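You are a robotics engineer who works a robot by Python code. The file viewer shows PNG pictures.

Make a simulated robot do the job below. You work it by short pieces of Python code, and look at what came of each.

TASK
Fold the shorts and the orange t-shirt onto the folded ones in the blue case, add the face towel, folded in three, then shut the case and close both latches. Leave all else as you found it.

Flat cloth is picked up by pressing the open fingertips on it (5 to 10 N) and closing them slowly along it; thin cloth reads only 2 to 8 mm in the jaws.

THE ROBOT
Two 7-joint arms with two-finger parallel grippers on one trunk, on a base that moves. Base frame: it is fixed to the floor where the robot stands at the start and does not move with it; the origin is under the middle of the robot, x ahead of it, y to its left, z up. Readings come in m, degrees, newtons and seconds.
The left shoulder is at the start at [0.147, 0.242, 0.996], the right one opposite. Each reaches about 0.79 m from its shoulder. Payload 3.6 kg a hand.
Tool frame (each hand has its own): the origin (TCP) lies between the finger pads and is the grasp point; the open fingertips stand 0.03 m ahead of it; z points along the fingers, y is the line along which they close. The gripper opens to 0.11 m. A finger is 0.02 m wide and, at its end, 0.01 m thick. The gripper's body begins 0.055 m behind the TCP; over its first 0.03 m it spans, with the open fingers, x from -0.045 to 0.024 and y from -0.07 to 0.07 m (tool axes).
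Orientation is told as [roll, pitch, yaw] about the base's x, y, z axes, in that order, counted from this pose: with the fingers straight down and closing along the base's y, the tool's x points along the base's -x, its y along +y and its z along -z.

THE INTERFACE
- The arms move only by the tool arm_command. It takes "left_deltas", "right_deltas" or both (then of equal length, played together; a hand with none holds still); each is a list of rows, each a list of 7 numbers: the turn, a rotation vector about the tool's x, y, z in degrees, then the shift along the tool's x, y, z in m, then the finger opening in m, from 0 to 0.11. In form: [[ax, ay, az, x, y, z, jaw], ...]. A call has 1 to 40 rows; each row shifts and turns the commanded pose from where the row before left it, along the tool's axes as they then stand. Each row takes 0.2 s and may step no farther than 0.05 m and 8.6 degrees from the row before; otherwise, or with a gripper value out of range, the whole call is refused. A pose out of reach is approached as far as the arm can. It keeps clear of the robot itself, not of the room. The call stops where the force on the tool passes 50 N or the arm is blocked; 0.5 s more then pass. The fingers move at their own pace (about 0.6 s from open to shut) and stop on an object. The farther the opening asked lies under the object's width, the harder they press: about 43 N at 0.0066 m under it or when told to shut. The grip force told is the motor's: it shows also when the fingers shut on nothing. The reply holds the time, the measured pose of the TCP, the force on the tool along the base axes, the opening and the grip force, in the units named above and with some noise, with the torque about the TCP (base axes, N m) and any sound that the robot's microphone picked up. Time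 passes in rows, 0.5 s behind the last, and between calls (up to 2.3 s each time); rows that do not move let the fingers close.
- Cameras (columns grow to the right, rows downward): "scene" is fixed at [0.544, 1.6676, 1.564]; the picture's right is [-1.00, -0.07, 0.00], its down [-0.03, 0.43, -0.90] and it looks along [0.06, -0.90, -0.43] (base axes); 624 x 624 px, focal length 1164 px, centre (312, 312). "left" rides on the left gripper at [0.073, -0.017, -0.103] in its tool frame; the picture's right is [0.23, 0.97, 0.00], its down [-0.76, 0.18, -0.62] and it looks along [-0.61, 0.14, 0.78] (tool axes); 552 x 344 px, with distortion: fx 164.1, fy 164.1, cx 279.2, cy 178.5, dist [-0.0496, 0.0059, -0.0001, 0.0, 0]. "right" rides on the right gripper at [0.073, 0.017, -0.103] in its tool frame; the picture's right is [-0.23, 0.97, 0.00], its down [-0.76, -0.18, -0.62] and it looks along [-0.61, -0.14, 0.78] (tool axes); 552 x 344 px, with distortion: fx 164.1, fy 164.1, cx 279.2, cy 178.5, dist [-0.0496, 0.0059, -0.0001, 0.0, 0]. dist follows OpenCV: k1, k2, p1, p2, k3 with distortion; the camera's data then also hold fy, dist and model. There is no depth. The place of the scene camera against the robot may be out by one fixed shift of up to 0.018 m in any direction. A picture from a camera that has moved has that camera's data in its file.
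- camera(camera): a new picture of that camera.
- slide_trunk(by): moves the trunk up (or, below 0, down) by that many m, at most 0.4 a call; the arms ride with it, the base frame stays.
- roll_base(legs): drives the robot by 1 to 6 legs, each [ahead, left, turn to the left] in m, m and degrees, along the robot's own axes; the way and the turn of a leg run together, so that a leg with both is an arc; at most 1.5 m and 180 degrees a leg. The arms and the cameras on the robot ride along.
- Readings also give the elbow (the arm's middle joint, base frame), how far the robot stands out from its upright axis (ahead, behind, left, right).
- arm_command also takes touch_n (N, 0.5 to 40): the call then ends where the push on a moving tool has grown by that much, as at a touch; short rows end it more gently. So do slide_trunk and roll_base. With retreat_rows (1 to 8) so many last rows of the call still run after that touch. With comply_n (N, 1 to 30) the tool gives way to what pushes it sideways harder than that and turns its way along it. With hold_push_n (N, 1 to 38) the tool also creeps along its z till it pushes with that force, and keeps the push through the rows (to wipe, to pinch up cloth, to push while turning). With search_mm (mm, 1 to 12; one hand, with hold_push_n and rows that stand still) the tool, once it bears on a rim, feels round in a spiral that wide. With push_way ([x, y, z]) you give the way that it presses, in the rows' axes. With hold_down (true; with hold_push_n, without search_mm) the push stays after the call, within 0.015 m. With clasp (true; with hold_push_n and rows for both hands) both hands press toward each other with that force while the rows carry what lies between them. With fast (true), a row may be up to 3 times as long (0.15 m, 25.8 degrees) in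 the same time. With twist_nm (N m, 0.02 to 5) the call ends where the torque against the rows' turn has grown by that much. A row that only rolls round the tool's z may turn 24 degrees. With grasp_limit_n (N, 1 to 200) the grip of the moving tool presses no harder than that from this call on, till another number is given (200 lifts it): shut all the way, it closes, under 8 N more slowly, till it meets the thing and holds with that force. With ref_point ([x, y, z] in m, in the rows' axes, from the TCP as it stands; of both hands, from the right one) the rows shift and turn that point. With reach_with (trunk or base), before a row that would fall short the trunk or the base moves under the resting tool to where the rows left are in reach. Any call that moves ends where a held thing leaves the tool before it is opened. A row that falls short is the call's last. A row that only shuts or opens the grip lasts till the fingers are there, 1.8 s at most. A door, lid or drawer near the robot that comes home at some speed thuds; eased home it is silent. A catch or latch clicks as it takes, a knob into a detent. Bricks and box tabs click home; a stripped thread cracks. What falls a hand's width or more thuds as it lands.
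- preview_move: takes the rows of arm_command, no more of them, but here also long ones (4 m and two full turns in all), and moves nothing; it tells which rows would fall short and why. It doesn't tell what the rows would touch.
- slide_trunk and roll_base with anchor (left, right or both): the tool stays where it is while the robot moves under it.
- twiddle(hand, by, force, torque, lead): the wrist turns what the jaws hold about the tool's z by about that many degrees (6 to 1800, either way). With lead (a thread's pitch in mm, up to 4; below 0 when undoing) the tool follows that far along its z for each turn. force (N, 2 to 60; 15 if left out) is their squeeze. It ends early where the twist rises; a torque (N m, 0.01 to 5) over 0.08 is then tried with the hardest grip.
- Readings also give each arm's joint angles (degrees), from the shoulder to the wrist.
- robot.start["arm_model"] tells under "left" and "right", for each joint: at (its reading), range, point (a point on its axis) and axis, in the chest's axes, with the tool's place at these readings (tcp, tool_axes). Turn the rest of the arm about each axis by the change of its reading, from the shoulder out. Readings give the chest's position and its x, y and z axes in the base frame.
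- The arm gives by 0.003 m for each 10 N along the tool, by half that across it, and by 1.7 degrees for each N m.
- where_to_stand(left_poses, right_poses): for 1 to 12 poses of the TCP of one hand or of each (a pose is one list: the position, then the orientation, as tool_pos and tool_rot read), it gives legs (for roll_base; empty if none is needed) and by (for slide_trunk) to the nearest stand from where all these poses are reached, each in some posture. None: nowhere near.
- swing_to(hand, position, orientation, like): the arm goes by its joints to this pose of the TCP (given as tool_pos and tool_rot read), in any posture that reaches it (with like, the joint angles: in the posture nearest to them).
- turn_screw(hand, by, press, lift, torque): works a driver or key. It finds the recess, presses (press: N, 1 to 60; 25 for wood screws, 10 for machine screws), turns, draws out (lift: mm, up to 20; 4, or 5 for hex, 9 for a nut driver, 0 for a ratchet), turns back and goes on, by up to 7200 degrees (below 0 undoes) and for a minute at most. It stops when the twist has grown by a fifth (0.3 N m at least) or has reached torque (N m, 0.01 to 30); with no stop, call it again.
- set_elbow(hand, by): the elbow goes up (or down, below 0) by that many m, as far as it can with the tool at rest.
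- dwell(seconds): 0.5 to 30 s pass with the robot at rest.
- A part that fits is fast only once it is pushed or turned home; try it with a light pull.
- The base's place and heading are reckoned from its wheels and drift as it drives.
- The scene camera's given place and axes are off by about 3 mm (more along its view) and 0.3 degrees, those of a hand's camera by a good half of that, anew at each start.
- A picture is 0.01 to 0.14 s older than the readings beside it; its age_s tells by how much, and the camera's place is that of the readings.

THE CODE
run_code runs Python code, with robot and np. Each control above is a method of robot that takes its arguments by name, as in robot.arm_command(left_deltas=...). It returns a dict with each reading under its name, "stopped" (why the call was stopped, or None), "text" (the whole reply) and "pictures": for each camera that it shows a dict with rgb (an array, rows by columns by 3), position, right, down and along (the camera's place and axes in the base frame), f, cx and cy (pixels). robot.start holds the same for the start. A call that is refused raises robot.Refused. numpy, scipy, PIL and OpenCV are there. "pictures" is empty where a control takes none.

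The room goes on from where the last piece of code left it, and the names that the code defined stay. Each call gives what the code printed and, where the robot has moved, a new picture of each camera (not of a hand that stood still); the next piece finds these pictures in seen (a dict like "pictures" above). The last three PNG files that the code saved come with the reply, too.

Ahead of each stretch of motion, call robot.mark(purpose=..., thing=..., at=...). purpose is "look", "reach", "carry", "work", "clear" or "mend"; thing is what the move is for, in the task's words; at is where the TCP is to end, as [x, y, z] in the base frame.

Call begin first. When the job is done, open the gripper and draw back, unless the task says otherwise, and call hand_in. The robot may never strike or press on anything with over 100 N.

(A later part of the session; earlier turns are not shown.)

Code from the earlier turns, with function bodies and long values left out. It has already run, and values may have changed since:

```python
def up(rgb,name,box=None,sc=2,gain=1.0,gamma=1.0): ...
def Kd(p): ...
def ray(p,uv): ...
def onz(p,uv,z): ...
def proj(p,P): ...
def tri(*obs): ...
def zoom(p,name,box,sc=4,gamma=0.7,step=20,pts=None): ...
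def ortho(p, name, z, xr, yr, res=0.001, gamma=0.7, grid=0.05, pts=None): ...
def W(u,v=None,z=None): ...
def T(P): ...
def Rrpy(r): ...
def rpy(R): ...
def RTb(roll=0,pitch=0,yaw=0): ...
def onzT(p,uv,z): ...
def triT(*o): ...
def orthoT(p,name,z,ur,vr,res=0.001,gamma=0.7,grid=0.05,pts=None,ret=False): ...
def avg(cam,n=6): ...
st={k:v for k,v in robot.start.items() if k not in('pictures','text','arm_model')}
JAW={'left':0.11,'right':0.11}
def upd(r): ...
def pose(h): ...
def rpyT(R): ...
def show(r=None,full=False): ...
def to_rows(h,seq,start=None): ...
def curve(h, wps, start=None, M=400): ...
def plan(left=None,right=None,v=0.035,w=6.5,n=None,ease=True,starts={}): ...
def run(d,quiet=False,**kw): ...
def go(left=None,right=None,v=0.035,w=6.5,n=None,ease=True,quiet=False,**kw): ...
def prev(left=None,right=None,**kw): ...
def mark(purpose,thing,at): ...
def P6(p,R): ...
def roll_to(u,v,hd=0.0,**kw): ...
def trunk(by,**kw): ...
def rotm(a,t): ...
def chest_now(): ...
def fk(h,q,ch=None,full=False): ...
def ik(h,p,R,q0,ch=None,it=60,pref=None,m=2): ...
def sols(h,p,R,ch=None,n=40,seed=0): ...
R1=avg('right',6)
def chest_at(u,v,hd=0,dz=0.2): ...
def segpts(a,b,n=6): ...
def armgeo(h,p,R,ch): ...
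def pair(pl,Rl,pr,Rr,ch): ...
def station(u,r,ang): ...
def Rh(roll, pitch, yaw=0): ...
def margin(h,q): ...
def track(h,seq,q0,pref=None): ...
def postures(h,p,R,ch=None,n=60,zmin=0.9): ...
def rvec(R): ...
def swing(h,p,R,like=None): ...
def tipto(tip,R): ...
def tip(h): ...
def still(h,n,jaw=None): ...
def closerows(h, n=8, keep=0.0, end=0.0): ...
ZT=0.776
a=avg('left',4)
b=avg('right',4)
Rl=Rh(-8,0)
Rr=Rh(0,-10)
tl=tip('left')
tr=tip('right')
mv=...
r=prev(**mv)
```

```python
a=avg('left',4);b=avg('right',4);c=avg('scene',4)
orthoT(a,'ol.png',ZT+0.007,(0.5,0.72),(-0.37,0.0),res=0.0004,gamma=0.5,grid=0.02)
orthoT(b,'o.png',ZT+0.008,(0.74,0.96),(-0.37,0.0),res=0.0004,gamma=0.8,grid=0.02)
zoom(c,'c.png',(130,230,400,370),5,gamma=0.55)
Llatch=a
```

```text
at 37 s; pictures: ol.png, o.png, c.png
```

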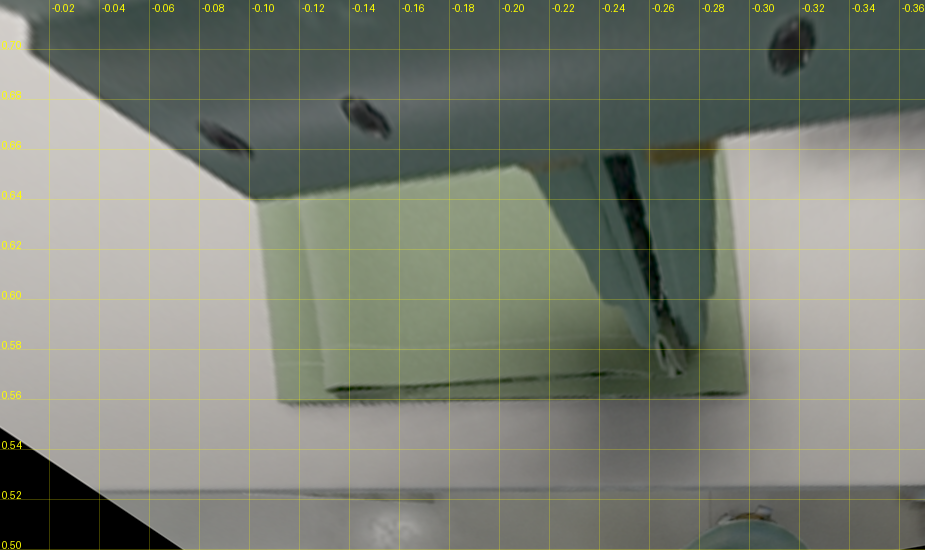

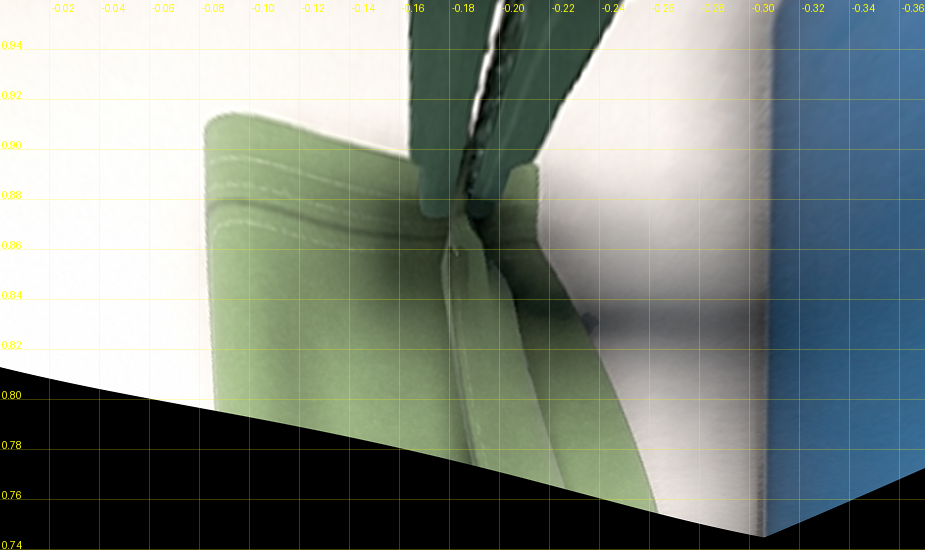

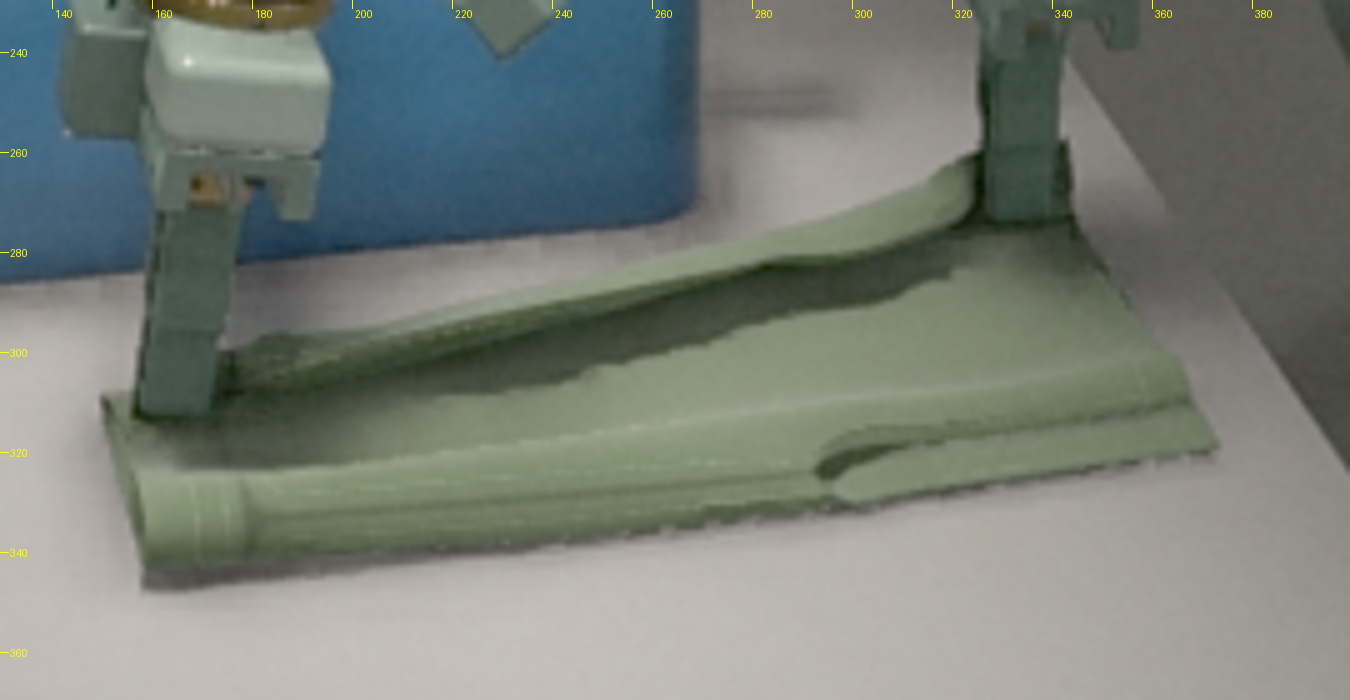

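```python
Rl=Rh(-8,0);Rr=Rh(0,-10)
mark('clear','the shorts',[0.583,-0.28,0.90])
go(left=[(tipto([0.582,-0.260,ZT+0.014],Rl),Rl,0.0),(tipto([0.582,-0.282,ZT+0.018],Rl),Rl,0.055),(tipto([0.582,-0.295,ZT+0.035],Rl),Rl,0.055),(tipto([0.582,-0.28,ZT+0.09],Rl),Rl,0.055)],
   right=[(tipto([0.877,-0.180,ZT+0.020],Rr),Rr,0.0),(tipto([0.877,-0.203,ZT+0.022],Rr),Rr,0.055),(tipto([0.877,-0.217,ZT+0.04],Rr),Rr,0.055),(tipto([0.877,-0.205,ZT+0.11],Rr),Rr,0.055)],v=0.012)
c=avg('scene',4);zoom(c,'c.png',(130,230,400,370),5,gamma=0.55)
```

```text
| left joints allow a turn about the tool's z of: [300.0, -110.0]
  | right joints allow a turn about the tool's z of: [50.0, -320.0]
L [ 0.5822 -0.2759  0.8959] [-8.5  0.2 -0.1] F [ 0.2 -0.2 -0.2] gap 0.055 gf 0.2 elb [0.47 0.01 1.14] q [112, -11, -98, 103, 123, -84, 95]
R [ 0.8719 -0.205   0.9156] [-0.1 -9.9 -0.1] F [ 0.2  0.3 -0.3] gap 0.0552 gf 0.0 elb [ 0.82 -0.49  1.08] q [98, 49, -82, 99, 116, -116, 130]
base [ 0.264 -0.37 ] 41.4 chest [ 0.33  -0.312  1.103] out [0.61, 0.31, 0.3, 0.52] t 39.9
at 40 s; pictures: scene, right, left, c.png
```

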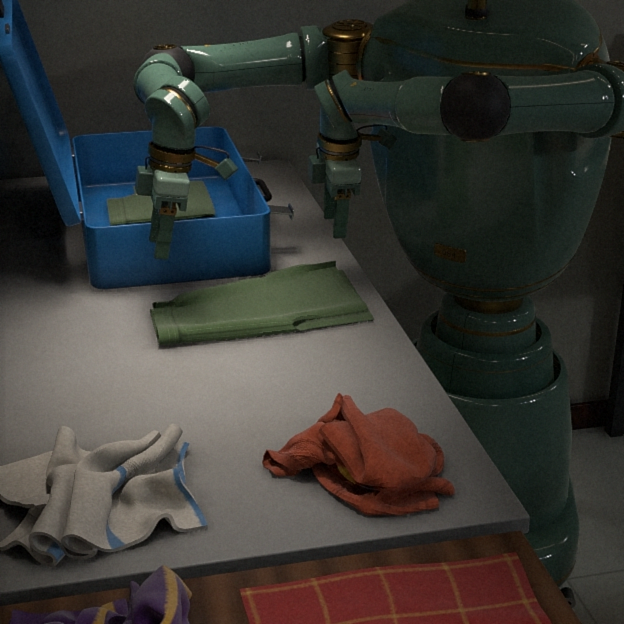

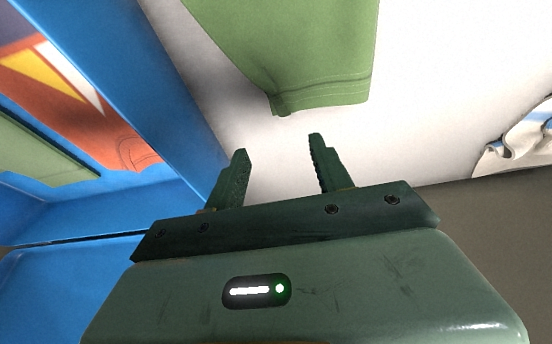

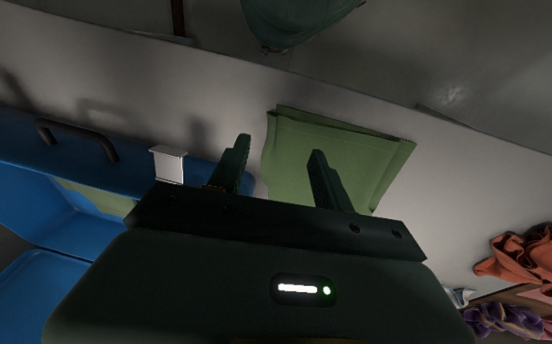

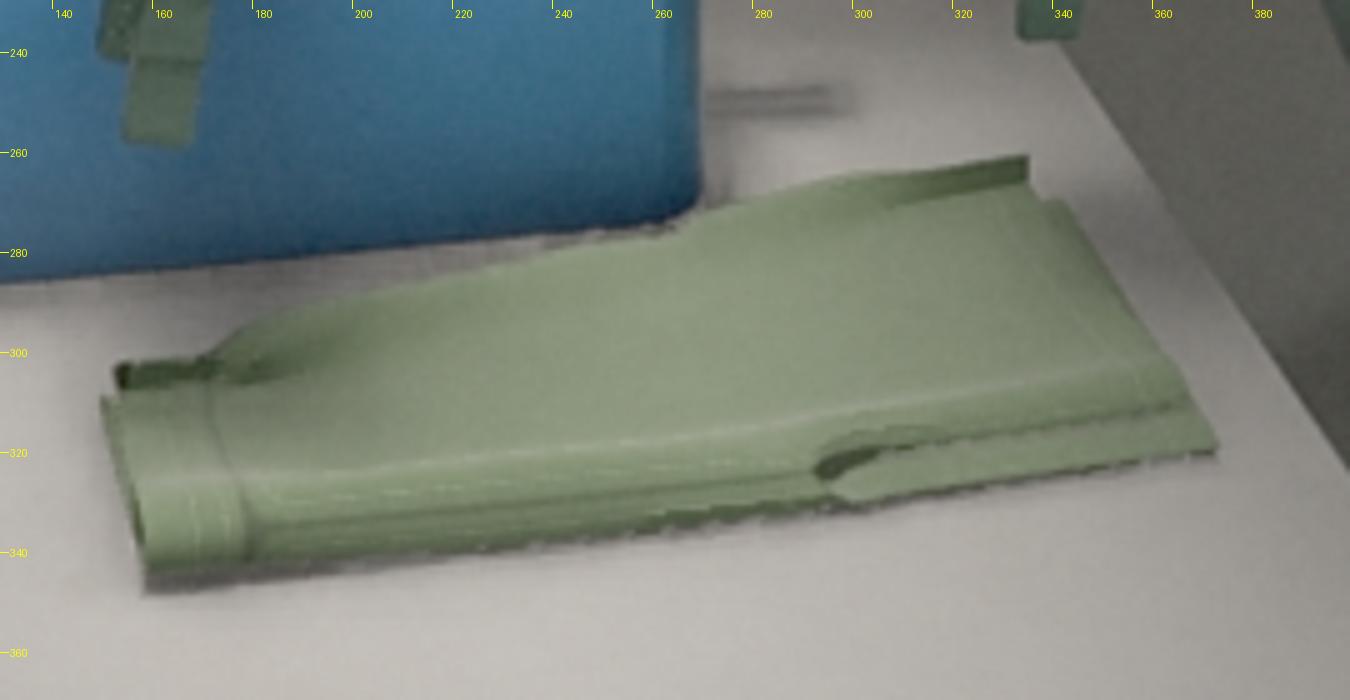

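```python
a=avg('left',4);b=avg('right',4)
orthoT(a,'ol.png',ZT+0.010,(0.5,0.8),(-0.37,0.0),res=0.0004,gamma=0.5,grid=0.02)
orthoT(b,'o.png',ZT+0.010,(0.74,0.96),(-0.37,0.0),res=0.0004,gamma=0.8,grid=0.02)
zoom(b,'b.png',(230,50,390,140),7,gamma=0.8)
```

```text
at 40 s; pictures: ol.png, o.png, b.png
```

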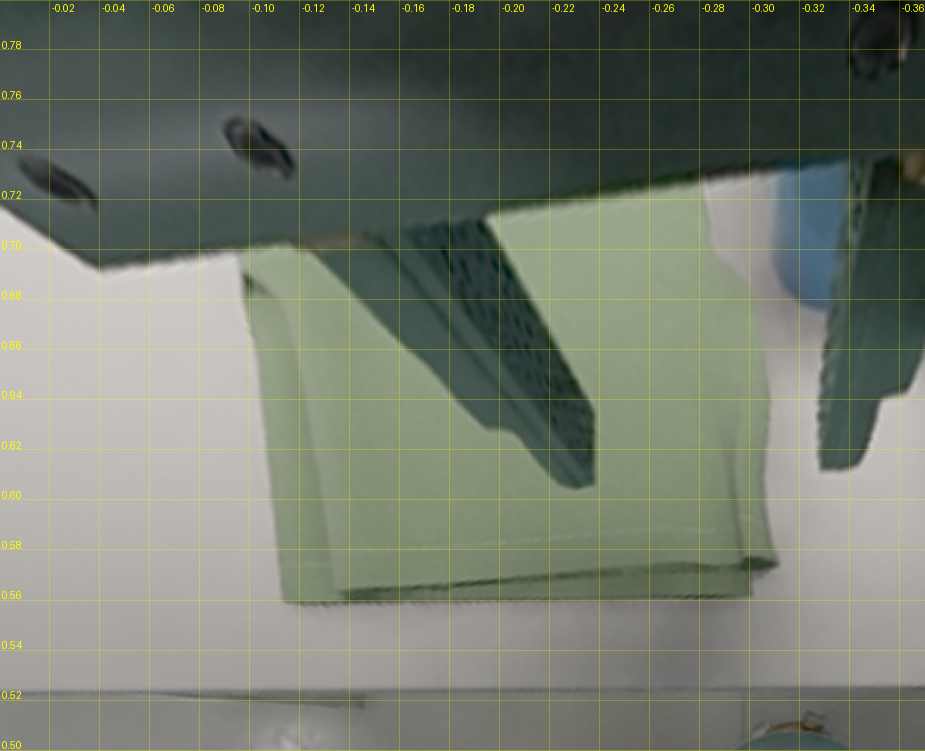

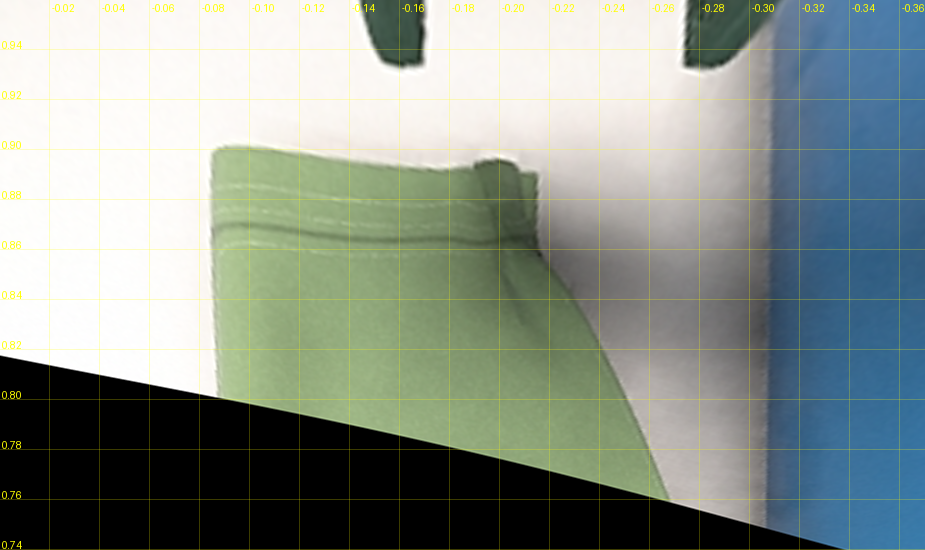

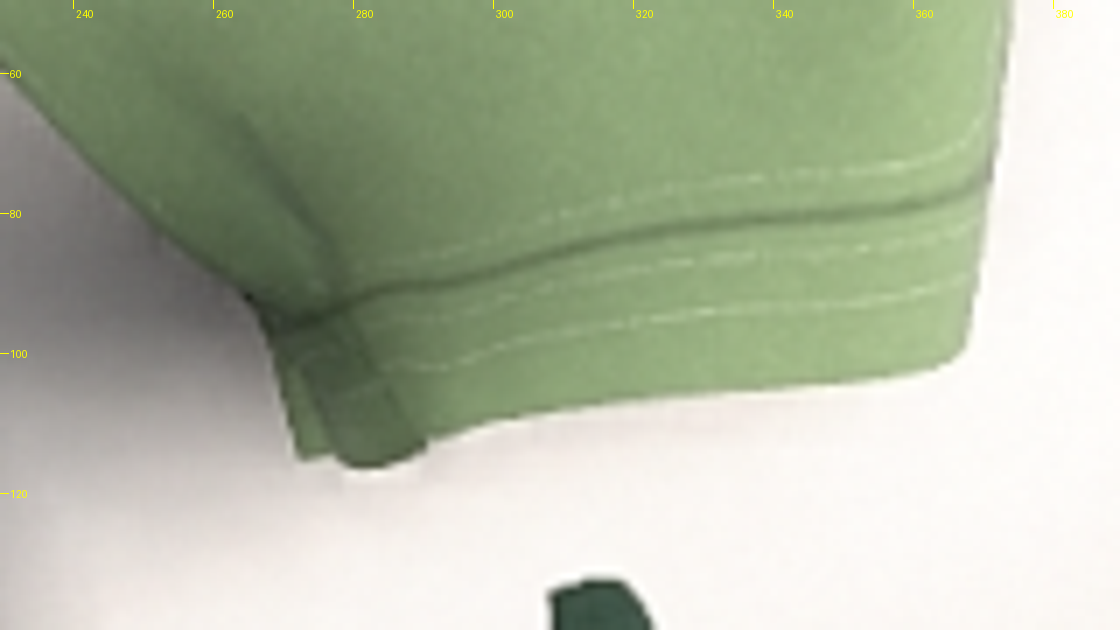

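```python
Rr=Rh(0,3,90)
mark('reach','the shorts',[0.874,-0.168,0.815])
mv=dict(left=[([0.56,-0.15,0.96],Rh(0,0)),([0.52,0.0,0.98],Rh(0,0),0.055)],
        right=[(tipto([0.876,-0.175,ZT+0.08],Rh(0,0,75)),Rh(0,0,75),0.05),(tipto([0.874,-0.168,ZT+0.02],Rr),Rr,0.05)],v=0.03,w=7.5)
r=prev(**mv)
if 'fall short' not in r['text']: go(**mv)
```

```text
18 rows: every row is in reach
  | left joints allow a turn about the tool's z of: [290.0, -150.0]
  | right joints allow a turn about the tool's z of: [150.0, -210.0]
L [5.203e-01 7.000e-04 9.808e-01] [ 0.2 -0.5 -0.2] F [ 0.1 -0.   0. ] gap 0.055 gf 0.0 elb [0.28 0.17 1.18] q [122, 34, -97, 118, 138, -104, 73]
R [ 0.876  -0.1677  0.8259] [ 3.2 -0.2 89.9] F [-0.   0.2  0.2] gap 0.0492 gf 0.0 elb [ 0.8  -0.45  1.  ] q [79, 38, -65, 80, 112, -118, 28]
base [ 0.264 -0.37 ] 41.4 chest [ 0.331 -0.312  1.101] out [0.65, 0.31, 0.45, 0.48] t 44.7
at 45 s; pictures: scene, right, left
```

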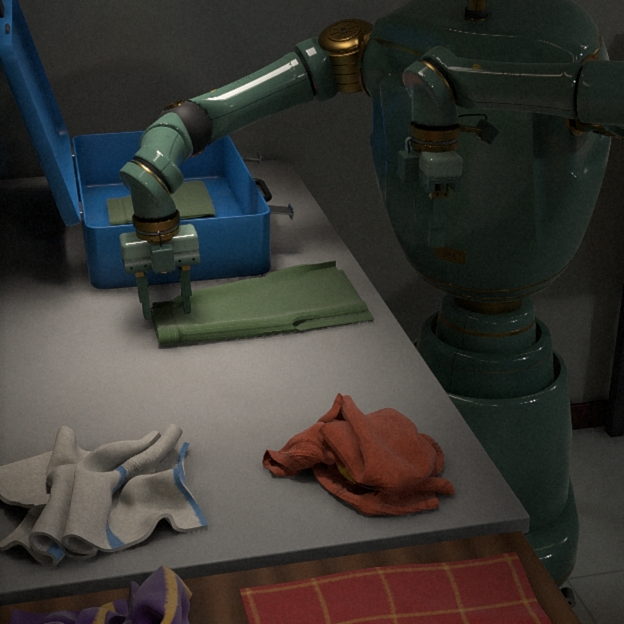

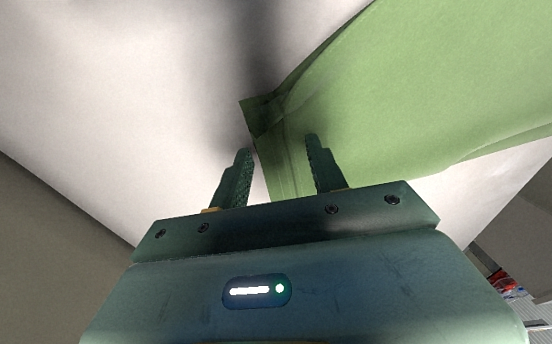

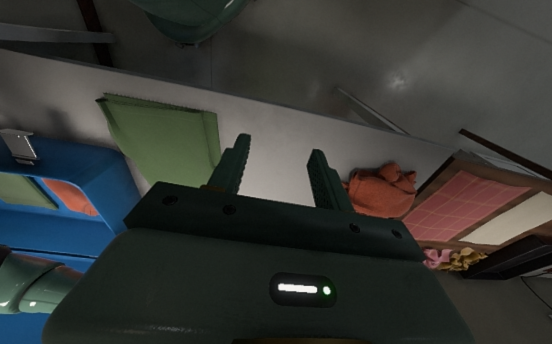

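```python
def press(hs,dz=0.008,n=5,f=6,quiet=False):
    d={h+'_deltas':[[0,0,0,0,0,dz/2,JAW[h]]]*2+still(h,n) for h in hs}
    r=run(d,quiet,hold_push_n=f); print('tips',[tip(h).round(4) for h in hs]); return r
mark('work','the shorts',[0.876,-0.168,0.81])
press(['right'],0.010,5,7)
b=avg('right',3);zoom(b,'b.png',(210,70,350,190),7,gamma=0.6)
```

```text
| right joints allow a turn about the tool's z of: [150.0, -210.0]
L [5.198e-01 4.000e-04 9.808e-01] [ 0.2 -0.6 -0.2] F [ 0.  -0.3  0.3] gap 0.055 gf 0.1 elb [0.28 0.17 1.18] q [122, 34, -97, 118, 138, -104, 73]
R [ 0.8754 -0.1677  0.8129] [ 3.4 -0.3 89.9] F [-0.3 -1.6  6.8] gap 0.0492 gf 0.3 elb [ 0.8  -0.44  0.99] q [78, 37, -65, 79, 110, -116, 27]
base [ 0.264 -0.37 ] 41.4 chest [ 0.33  -0.312  1.101] out [0.65, 0.31, 0.45, 0.48] t 46.2
tips [array([ 0.8736, -0.1675,  0.783 ])]
at 46 s; pictures: scene, right, b.png
```

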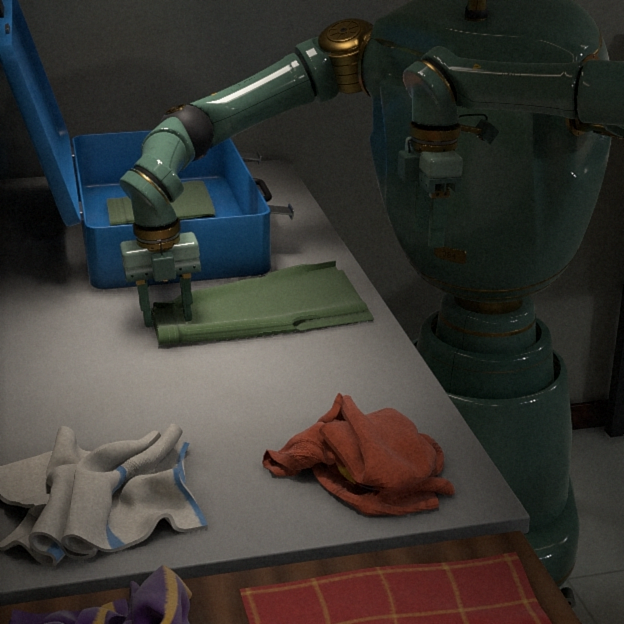

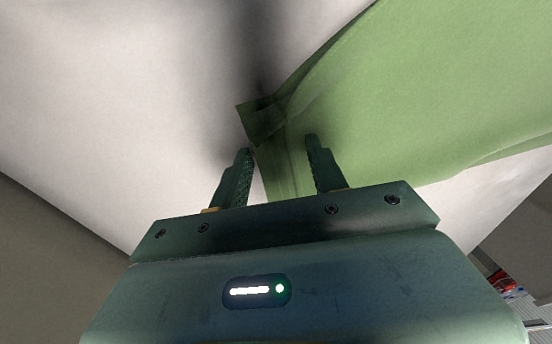

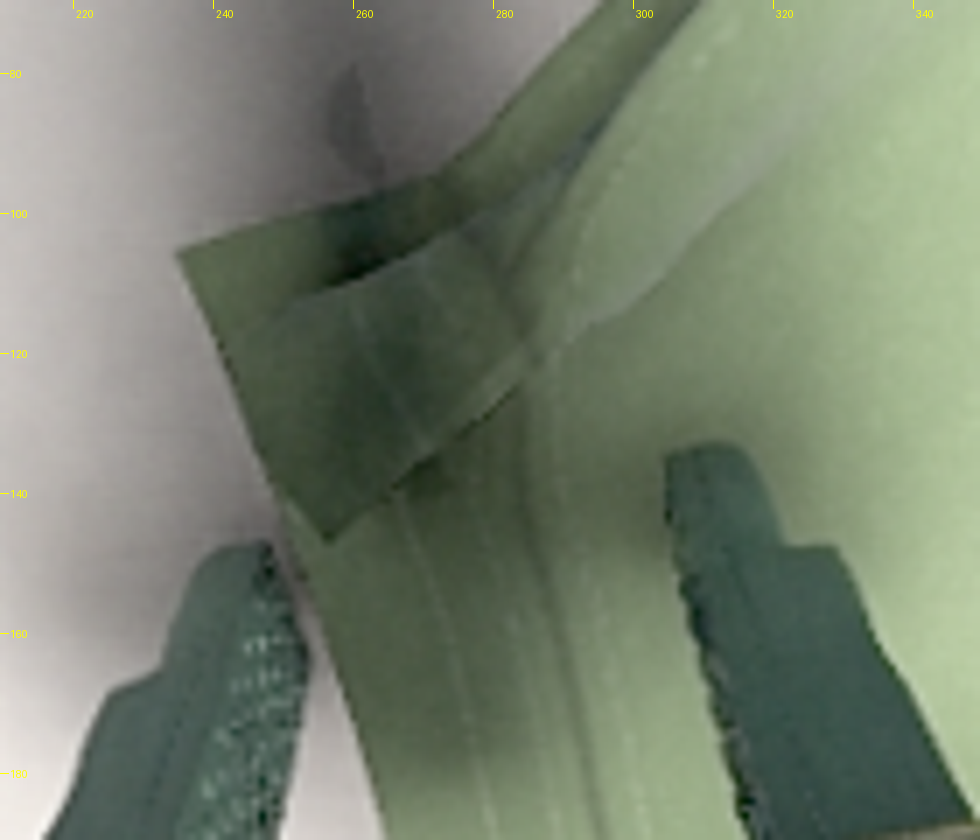

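```python
r=run({'right_deltas':closerows('right',9,0.85)+still('right',1,0.0)},hold_push_n=7)
b=avg('right',3);zoom(b,'b.png',(210,70,350,190),7,gamma=0.6)
c=avg('scene',4);zoom(c,'c.png',(120,230,390,370),5,gamma=0.55)
```

```text
| right joints allow a turn about the tool's z of: [150.0, -210.0]
L [5.199e-01 4.000e-04 9.809e-01] [ 0.2 -0.6 -0.2] F [ 0.  -0.2  0. ] gap 0.055 gf 0.1 elb [0.28 0.17 1.18] q [122, 34, -97, 118, 138, -104, 73]
R [ 0.8539 -0.1677  0.8151] [ 3.  -0.2 89.7] F [1.7 0.5 6. ] gap 0.0122 gf 41.5 elb [ 0.8  -0.45  0.99] q [78, 38, -66, 84, 111, -116, 32]
base [ 0.264 -0.37 ] 41.4 chest [ 0.331 -0.312  1.101] out [0.64, 0.31, 0.45, 0.49] t 48.9
at 49 s; pictures: scene, right, b.png, c.png
```

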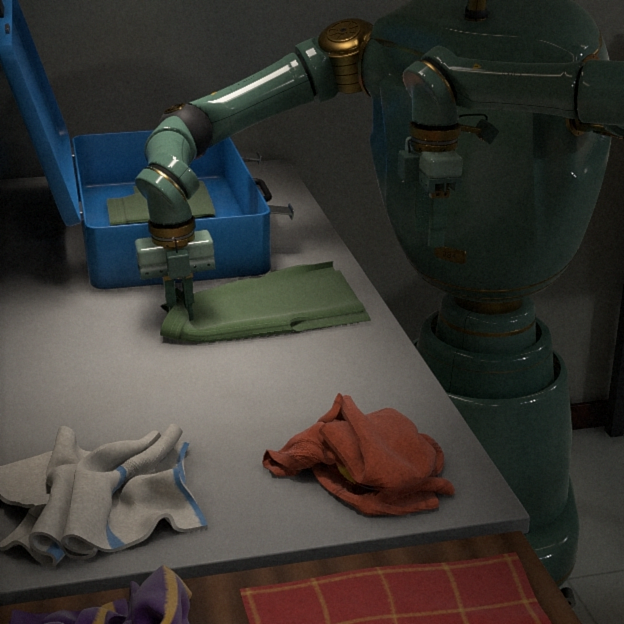

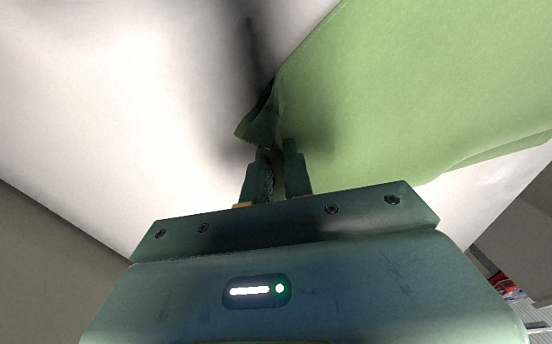

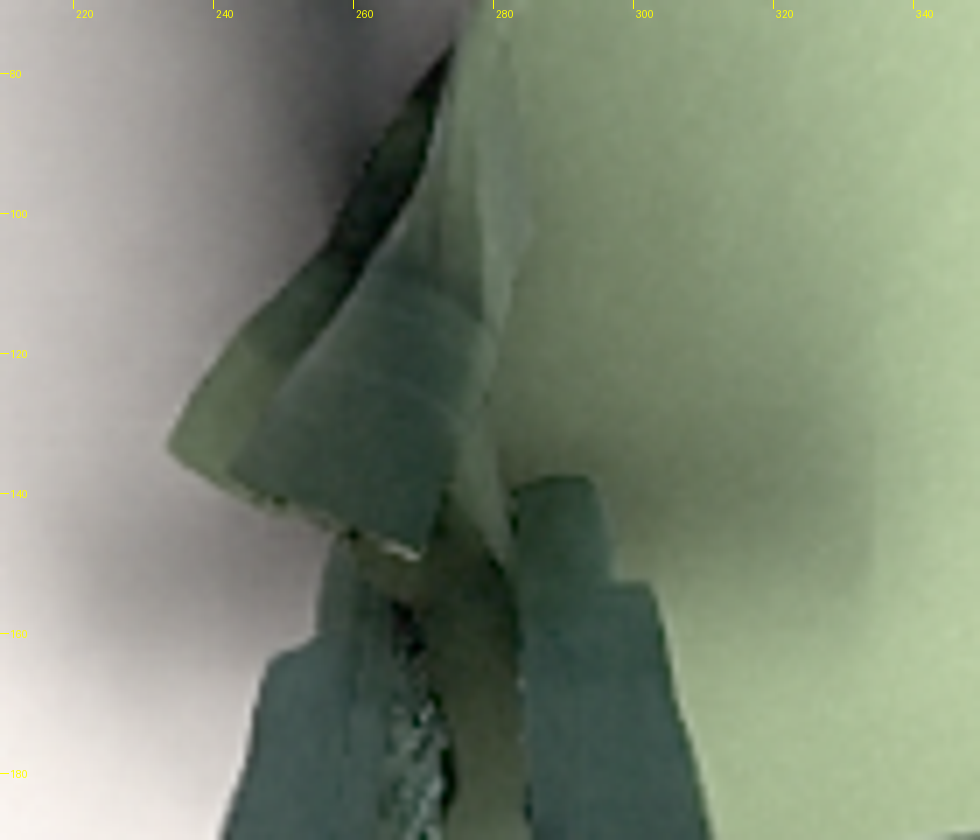

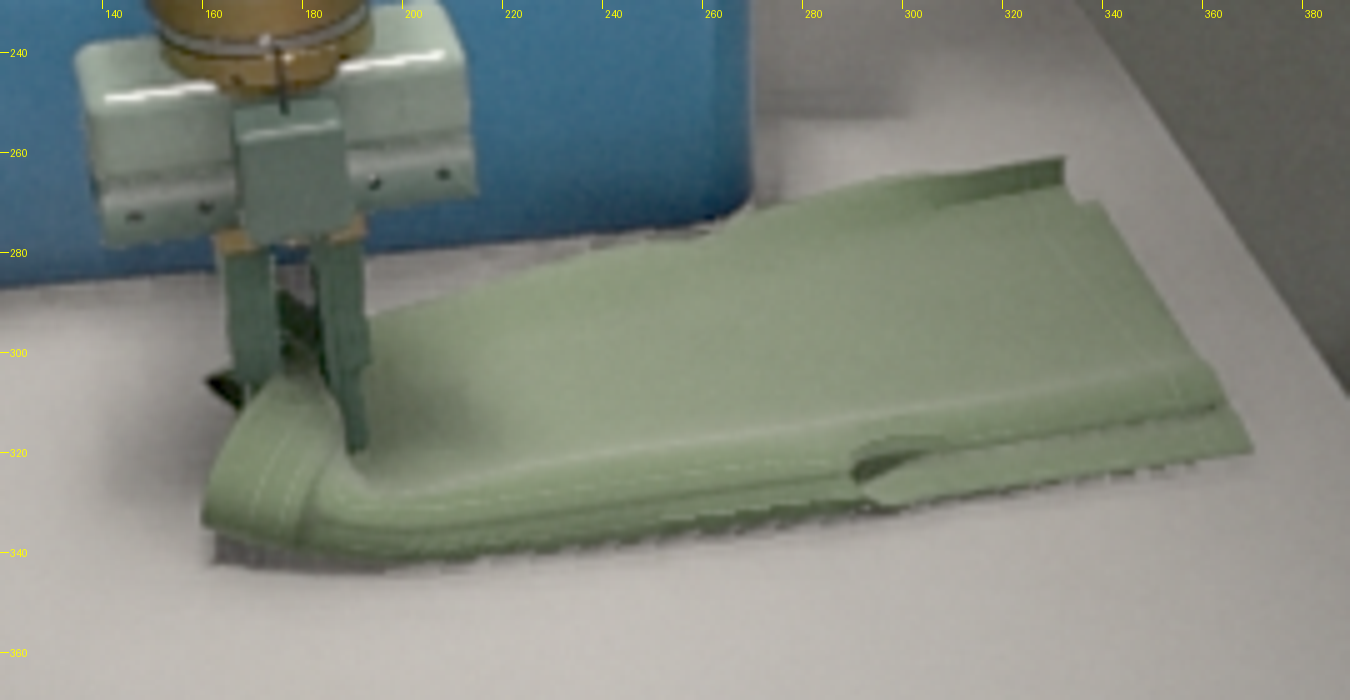

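```python
Rr=Rh(0,0,90)
mark('carry','the shorts',[0.82,-0.17,1.26])
go(right=[([0.845,-0.168,0.87],Rr),([0.82,-0.168,1.01],Rr)],v=0.03)
trunk(0.25)
c=avg('scene',4);zoom(c,'c.png',(100,0,400,370),3,gamma=0.55)
```

```text
| right joints allow a turn about the tool's z of: [160.0, -250.0]
L [5.201e-01 5.000e-04 9.809e-01] [ 0.2 -0.5 -0.3] F [-0.2 -0.3 -0.2] gap 0.055 gf 0.0 elb [0.28 0.17 1.18] q [123, 34, -97, 118, 138, -104, 73]
R [ 0.8193 -0.168   1.007 ] [ 0.1  0.2 90.1] F [-0.4  0.  -0.6] gap 0.0115 gf 39.4 elb [ 0.82 -0.45  1.12] q [107, 40, -76, 93, 144, -135, 56]
base [ 0.264 -0.37 ] 41.4 chest [ 0.331 -0.311  1.1  ] out [0.61, 0.31, 0.45, 0.49] t 51.1
L [5.2080e-01 5.0000e-04 1.2297e+00] [ 0.1 -0.4 -0.2] F [-0.  -0.1  0.2] gap 0.055 gf 0.1 elb [0.25 0.11 1.45] q [114, 29, -106, 102, 138, -98, 57]
R [ 0.8198 -0.1677  1.2557] [-0.3 -0.2 90.2] F [-0.1  0.2 -1.1] gap 0.0115 gf 39.5 elb [ 0.75 -0.45  1.4 ] q [103, 32, -90, 72, 138, -121, 34]
base [ 0.264 -0.37 ] 41.4 chest [ 0.279 -0.358  1.352] out [0.6, 0.31, 0.43, 0.44] t 54.8
travel [-0.464, 0.299]
at 57 s; pictures: scene, right, left, c.png
```

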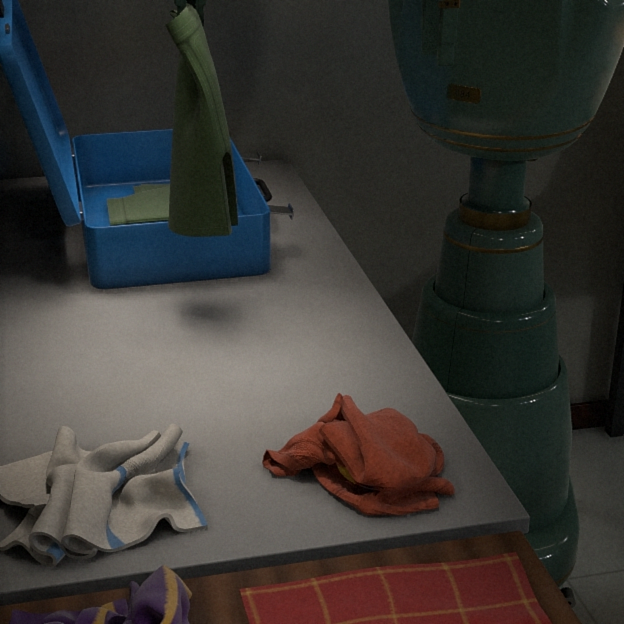

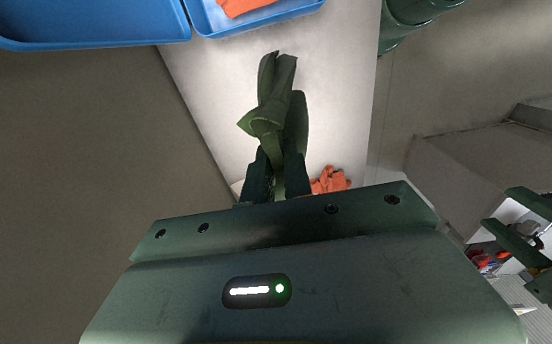

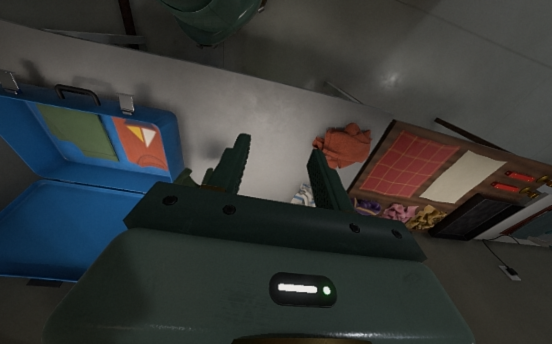

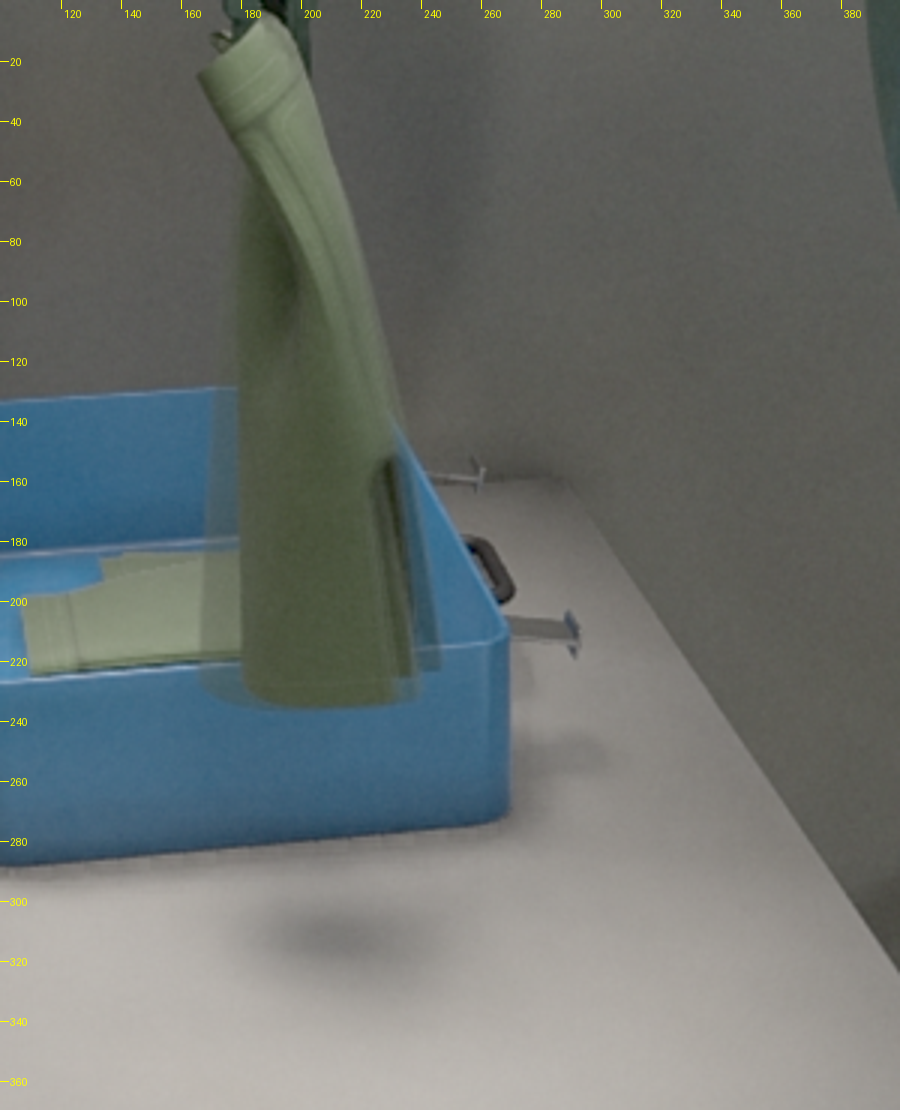

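```python
b=avg('right',3);zoom(b,'b.png',(210,30,350,210),6,gamma=0.45)
c=avg('scene',4);zoom(c,'c.png',(140,0,280,250),5,gamma=0.5)
L4=avg('left',6);orthoT(L4,'o.png',ZT+0.012,(0.5,1.1),(-0.95,0.45),res=0.001,gamma=0.8)
```

```text
at 62 s; pictures: b.png, c.png, o.png
```

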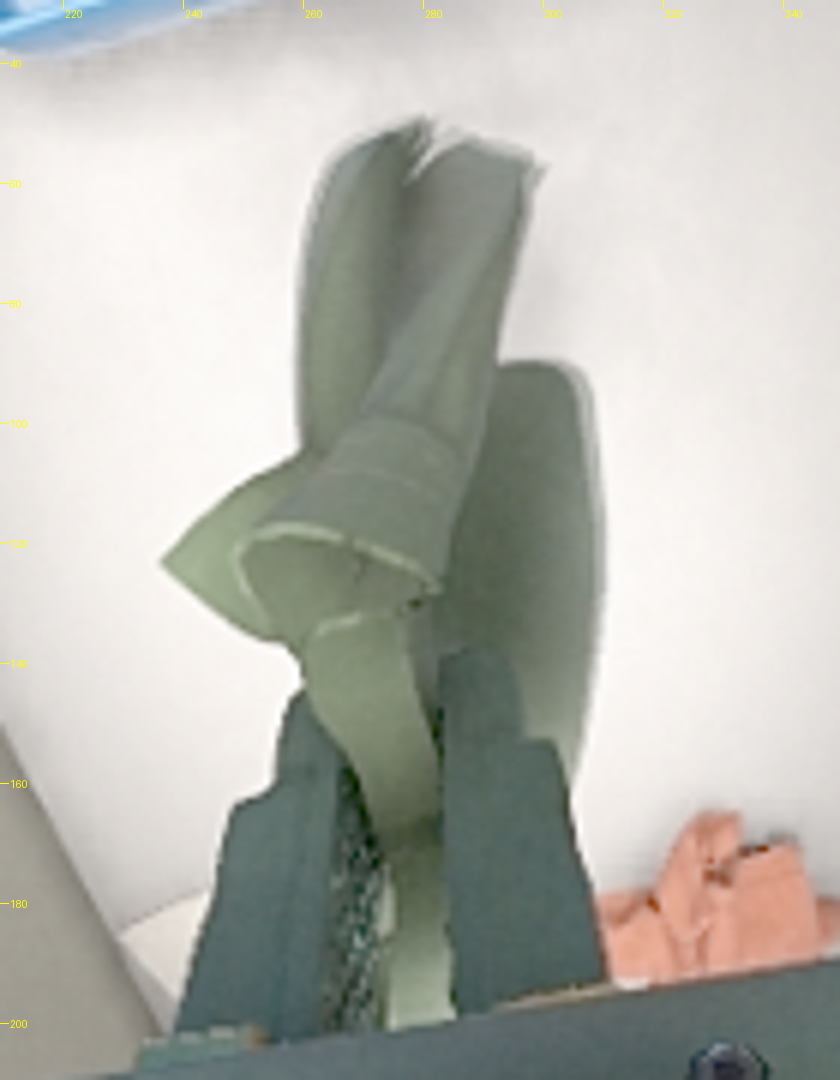

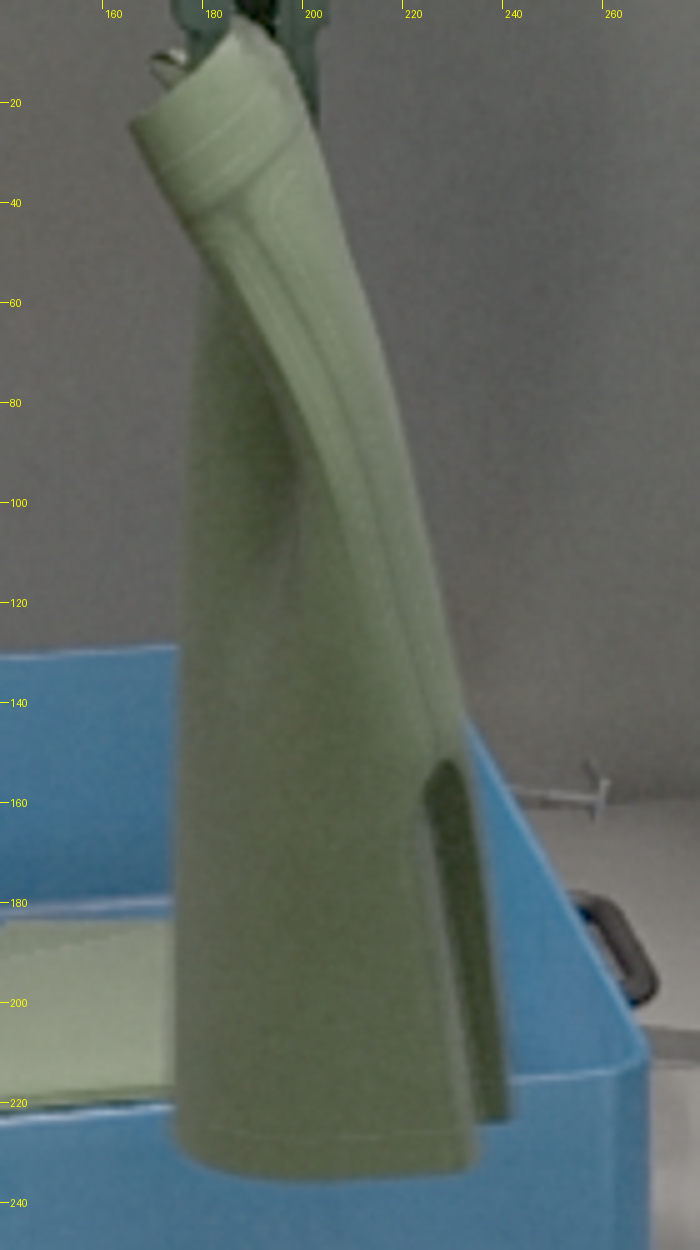

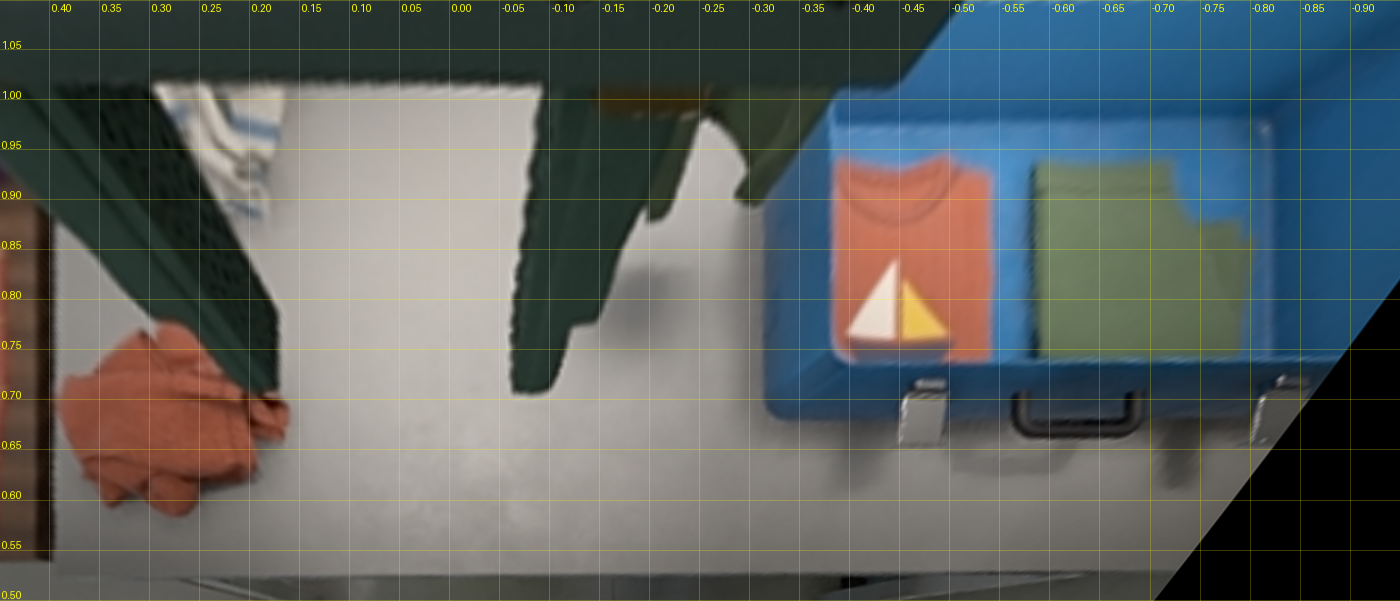

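```python
for uv in((115,0),(150,55),(178,103)): print('baseboard',onzT(R1,uv,0.04))
print('hem',onzT(c,(200,235),0.93),onzT(c,(200,235),0.92))
mark('carry','the shorts',[0.78,-0.68,1.256])
roll_to(0.30,-0.33,-15)
```

```text
baseboard [-0.0483 -0.9265  0.04  ]
baseboard [ 0.2294 -0.9044  0.04  ]
baseboard [ 0.543  -0.8988  0.04  ]
hem [ 0.8081 -0.1249  0.93  ] [ 0.8052 -0.1497  0.92  ]
L [ 0.7485 -0.3385  1.2309] [  0.1  -0.4 -56.8] F [-0.2 -0.2  0. ] gap 0.055 gf 0.0 elb [ 0.69 -0.05  1.45] q [114, 29, -106, 102, 138, -98, 57]
R [ 0.7727 -0.6802  1.2566] [-0.2  0.3 33.6] F [ 0.1 -0.  -1.2] gap 0.0106 gf 34.8 elb [ 0.5  -0.78  1.4 ] q [103, 31, -91, 72, 139, -121, 34]
base [ 0.302 -0.329] -15.2 chest [ 0.316 -0.334  1.352] out [0.6, 0.3, 0.43, 0.44] t 64.8
at 65 s; pictures: scene, right, left
```

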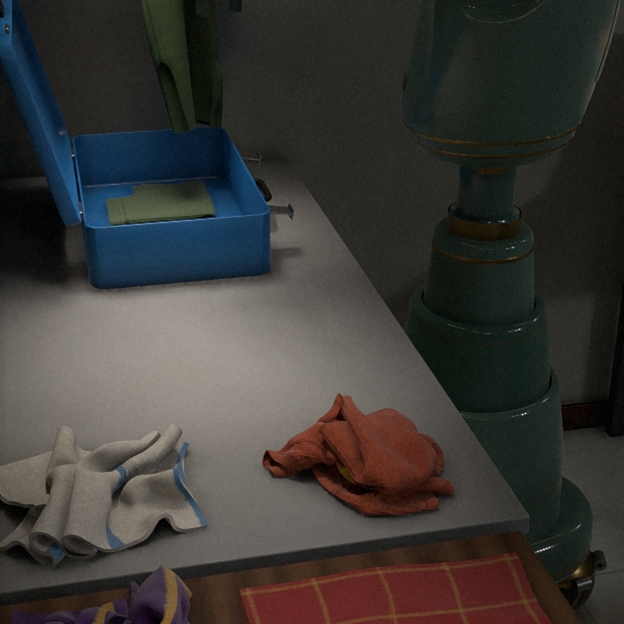

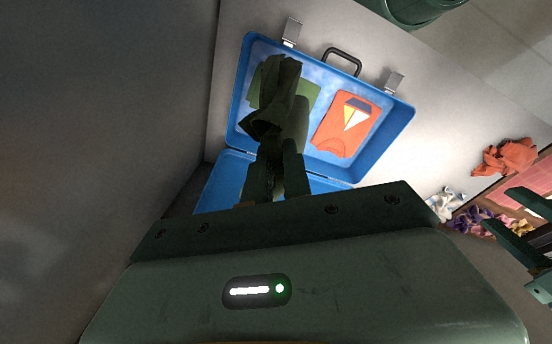

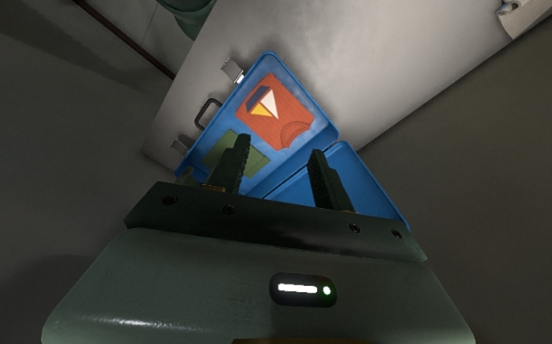

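```python
Rr=Rh(0,0,90);Rl=Rh(-42,0,-90)
mark('reach','the shorts',[0.795,-0.58,1.22])
mv=dict(left=[(tipto([0.79,-0.515,1.245],Rl),Rl,0.07)],right=[([0.78,-0.668,1.256],Rr)],v=0.03,w=5.5)
r=prev(**mv)
if 'fall short' not in r['text']: go(**mv)
```

```text
13 rows: every row is in reach
  | left joints allow a turn about the tool's z of: [190.0, -200.0]
  | right joints allow a turn about the tool's z of: [220.0, -180.0]
L [ 0.7907 -0.4943  1.2674] [ -0.1 -42.  -89.7] F [-0.2 -0.   0.4] gap 0.0697 gf 0.0 elb [ 0.71 -0.09  1.35] q [92, 22, -78, 87, 116, -70, 8]
R [ 0.7802 -0.6673  1.256 ] [-0.2  0.1 90.1] F [ 0.2 -0.1 -1.5] gap 0.011 gf 37.3 elb [ 0.52 -0.77  1.38] q [96, 29, -78, 70, 136, -131, -16]
base [ 0.302 -0.329] -15.2 chest [ 0.317 -0.333  1.352] out [0.61, 0.3, 0.4, 0.44] t 69.4
at 70 s; pictures: scene, right, left
```

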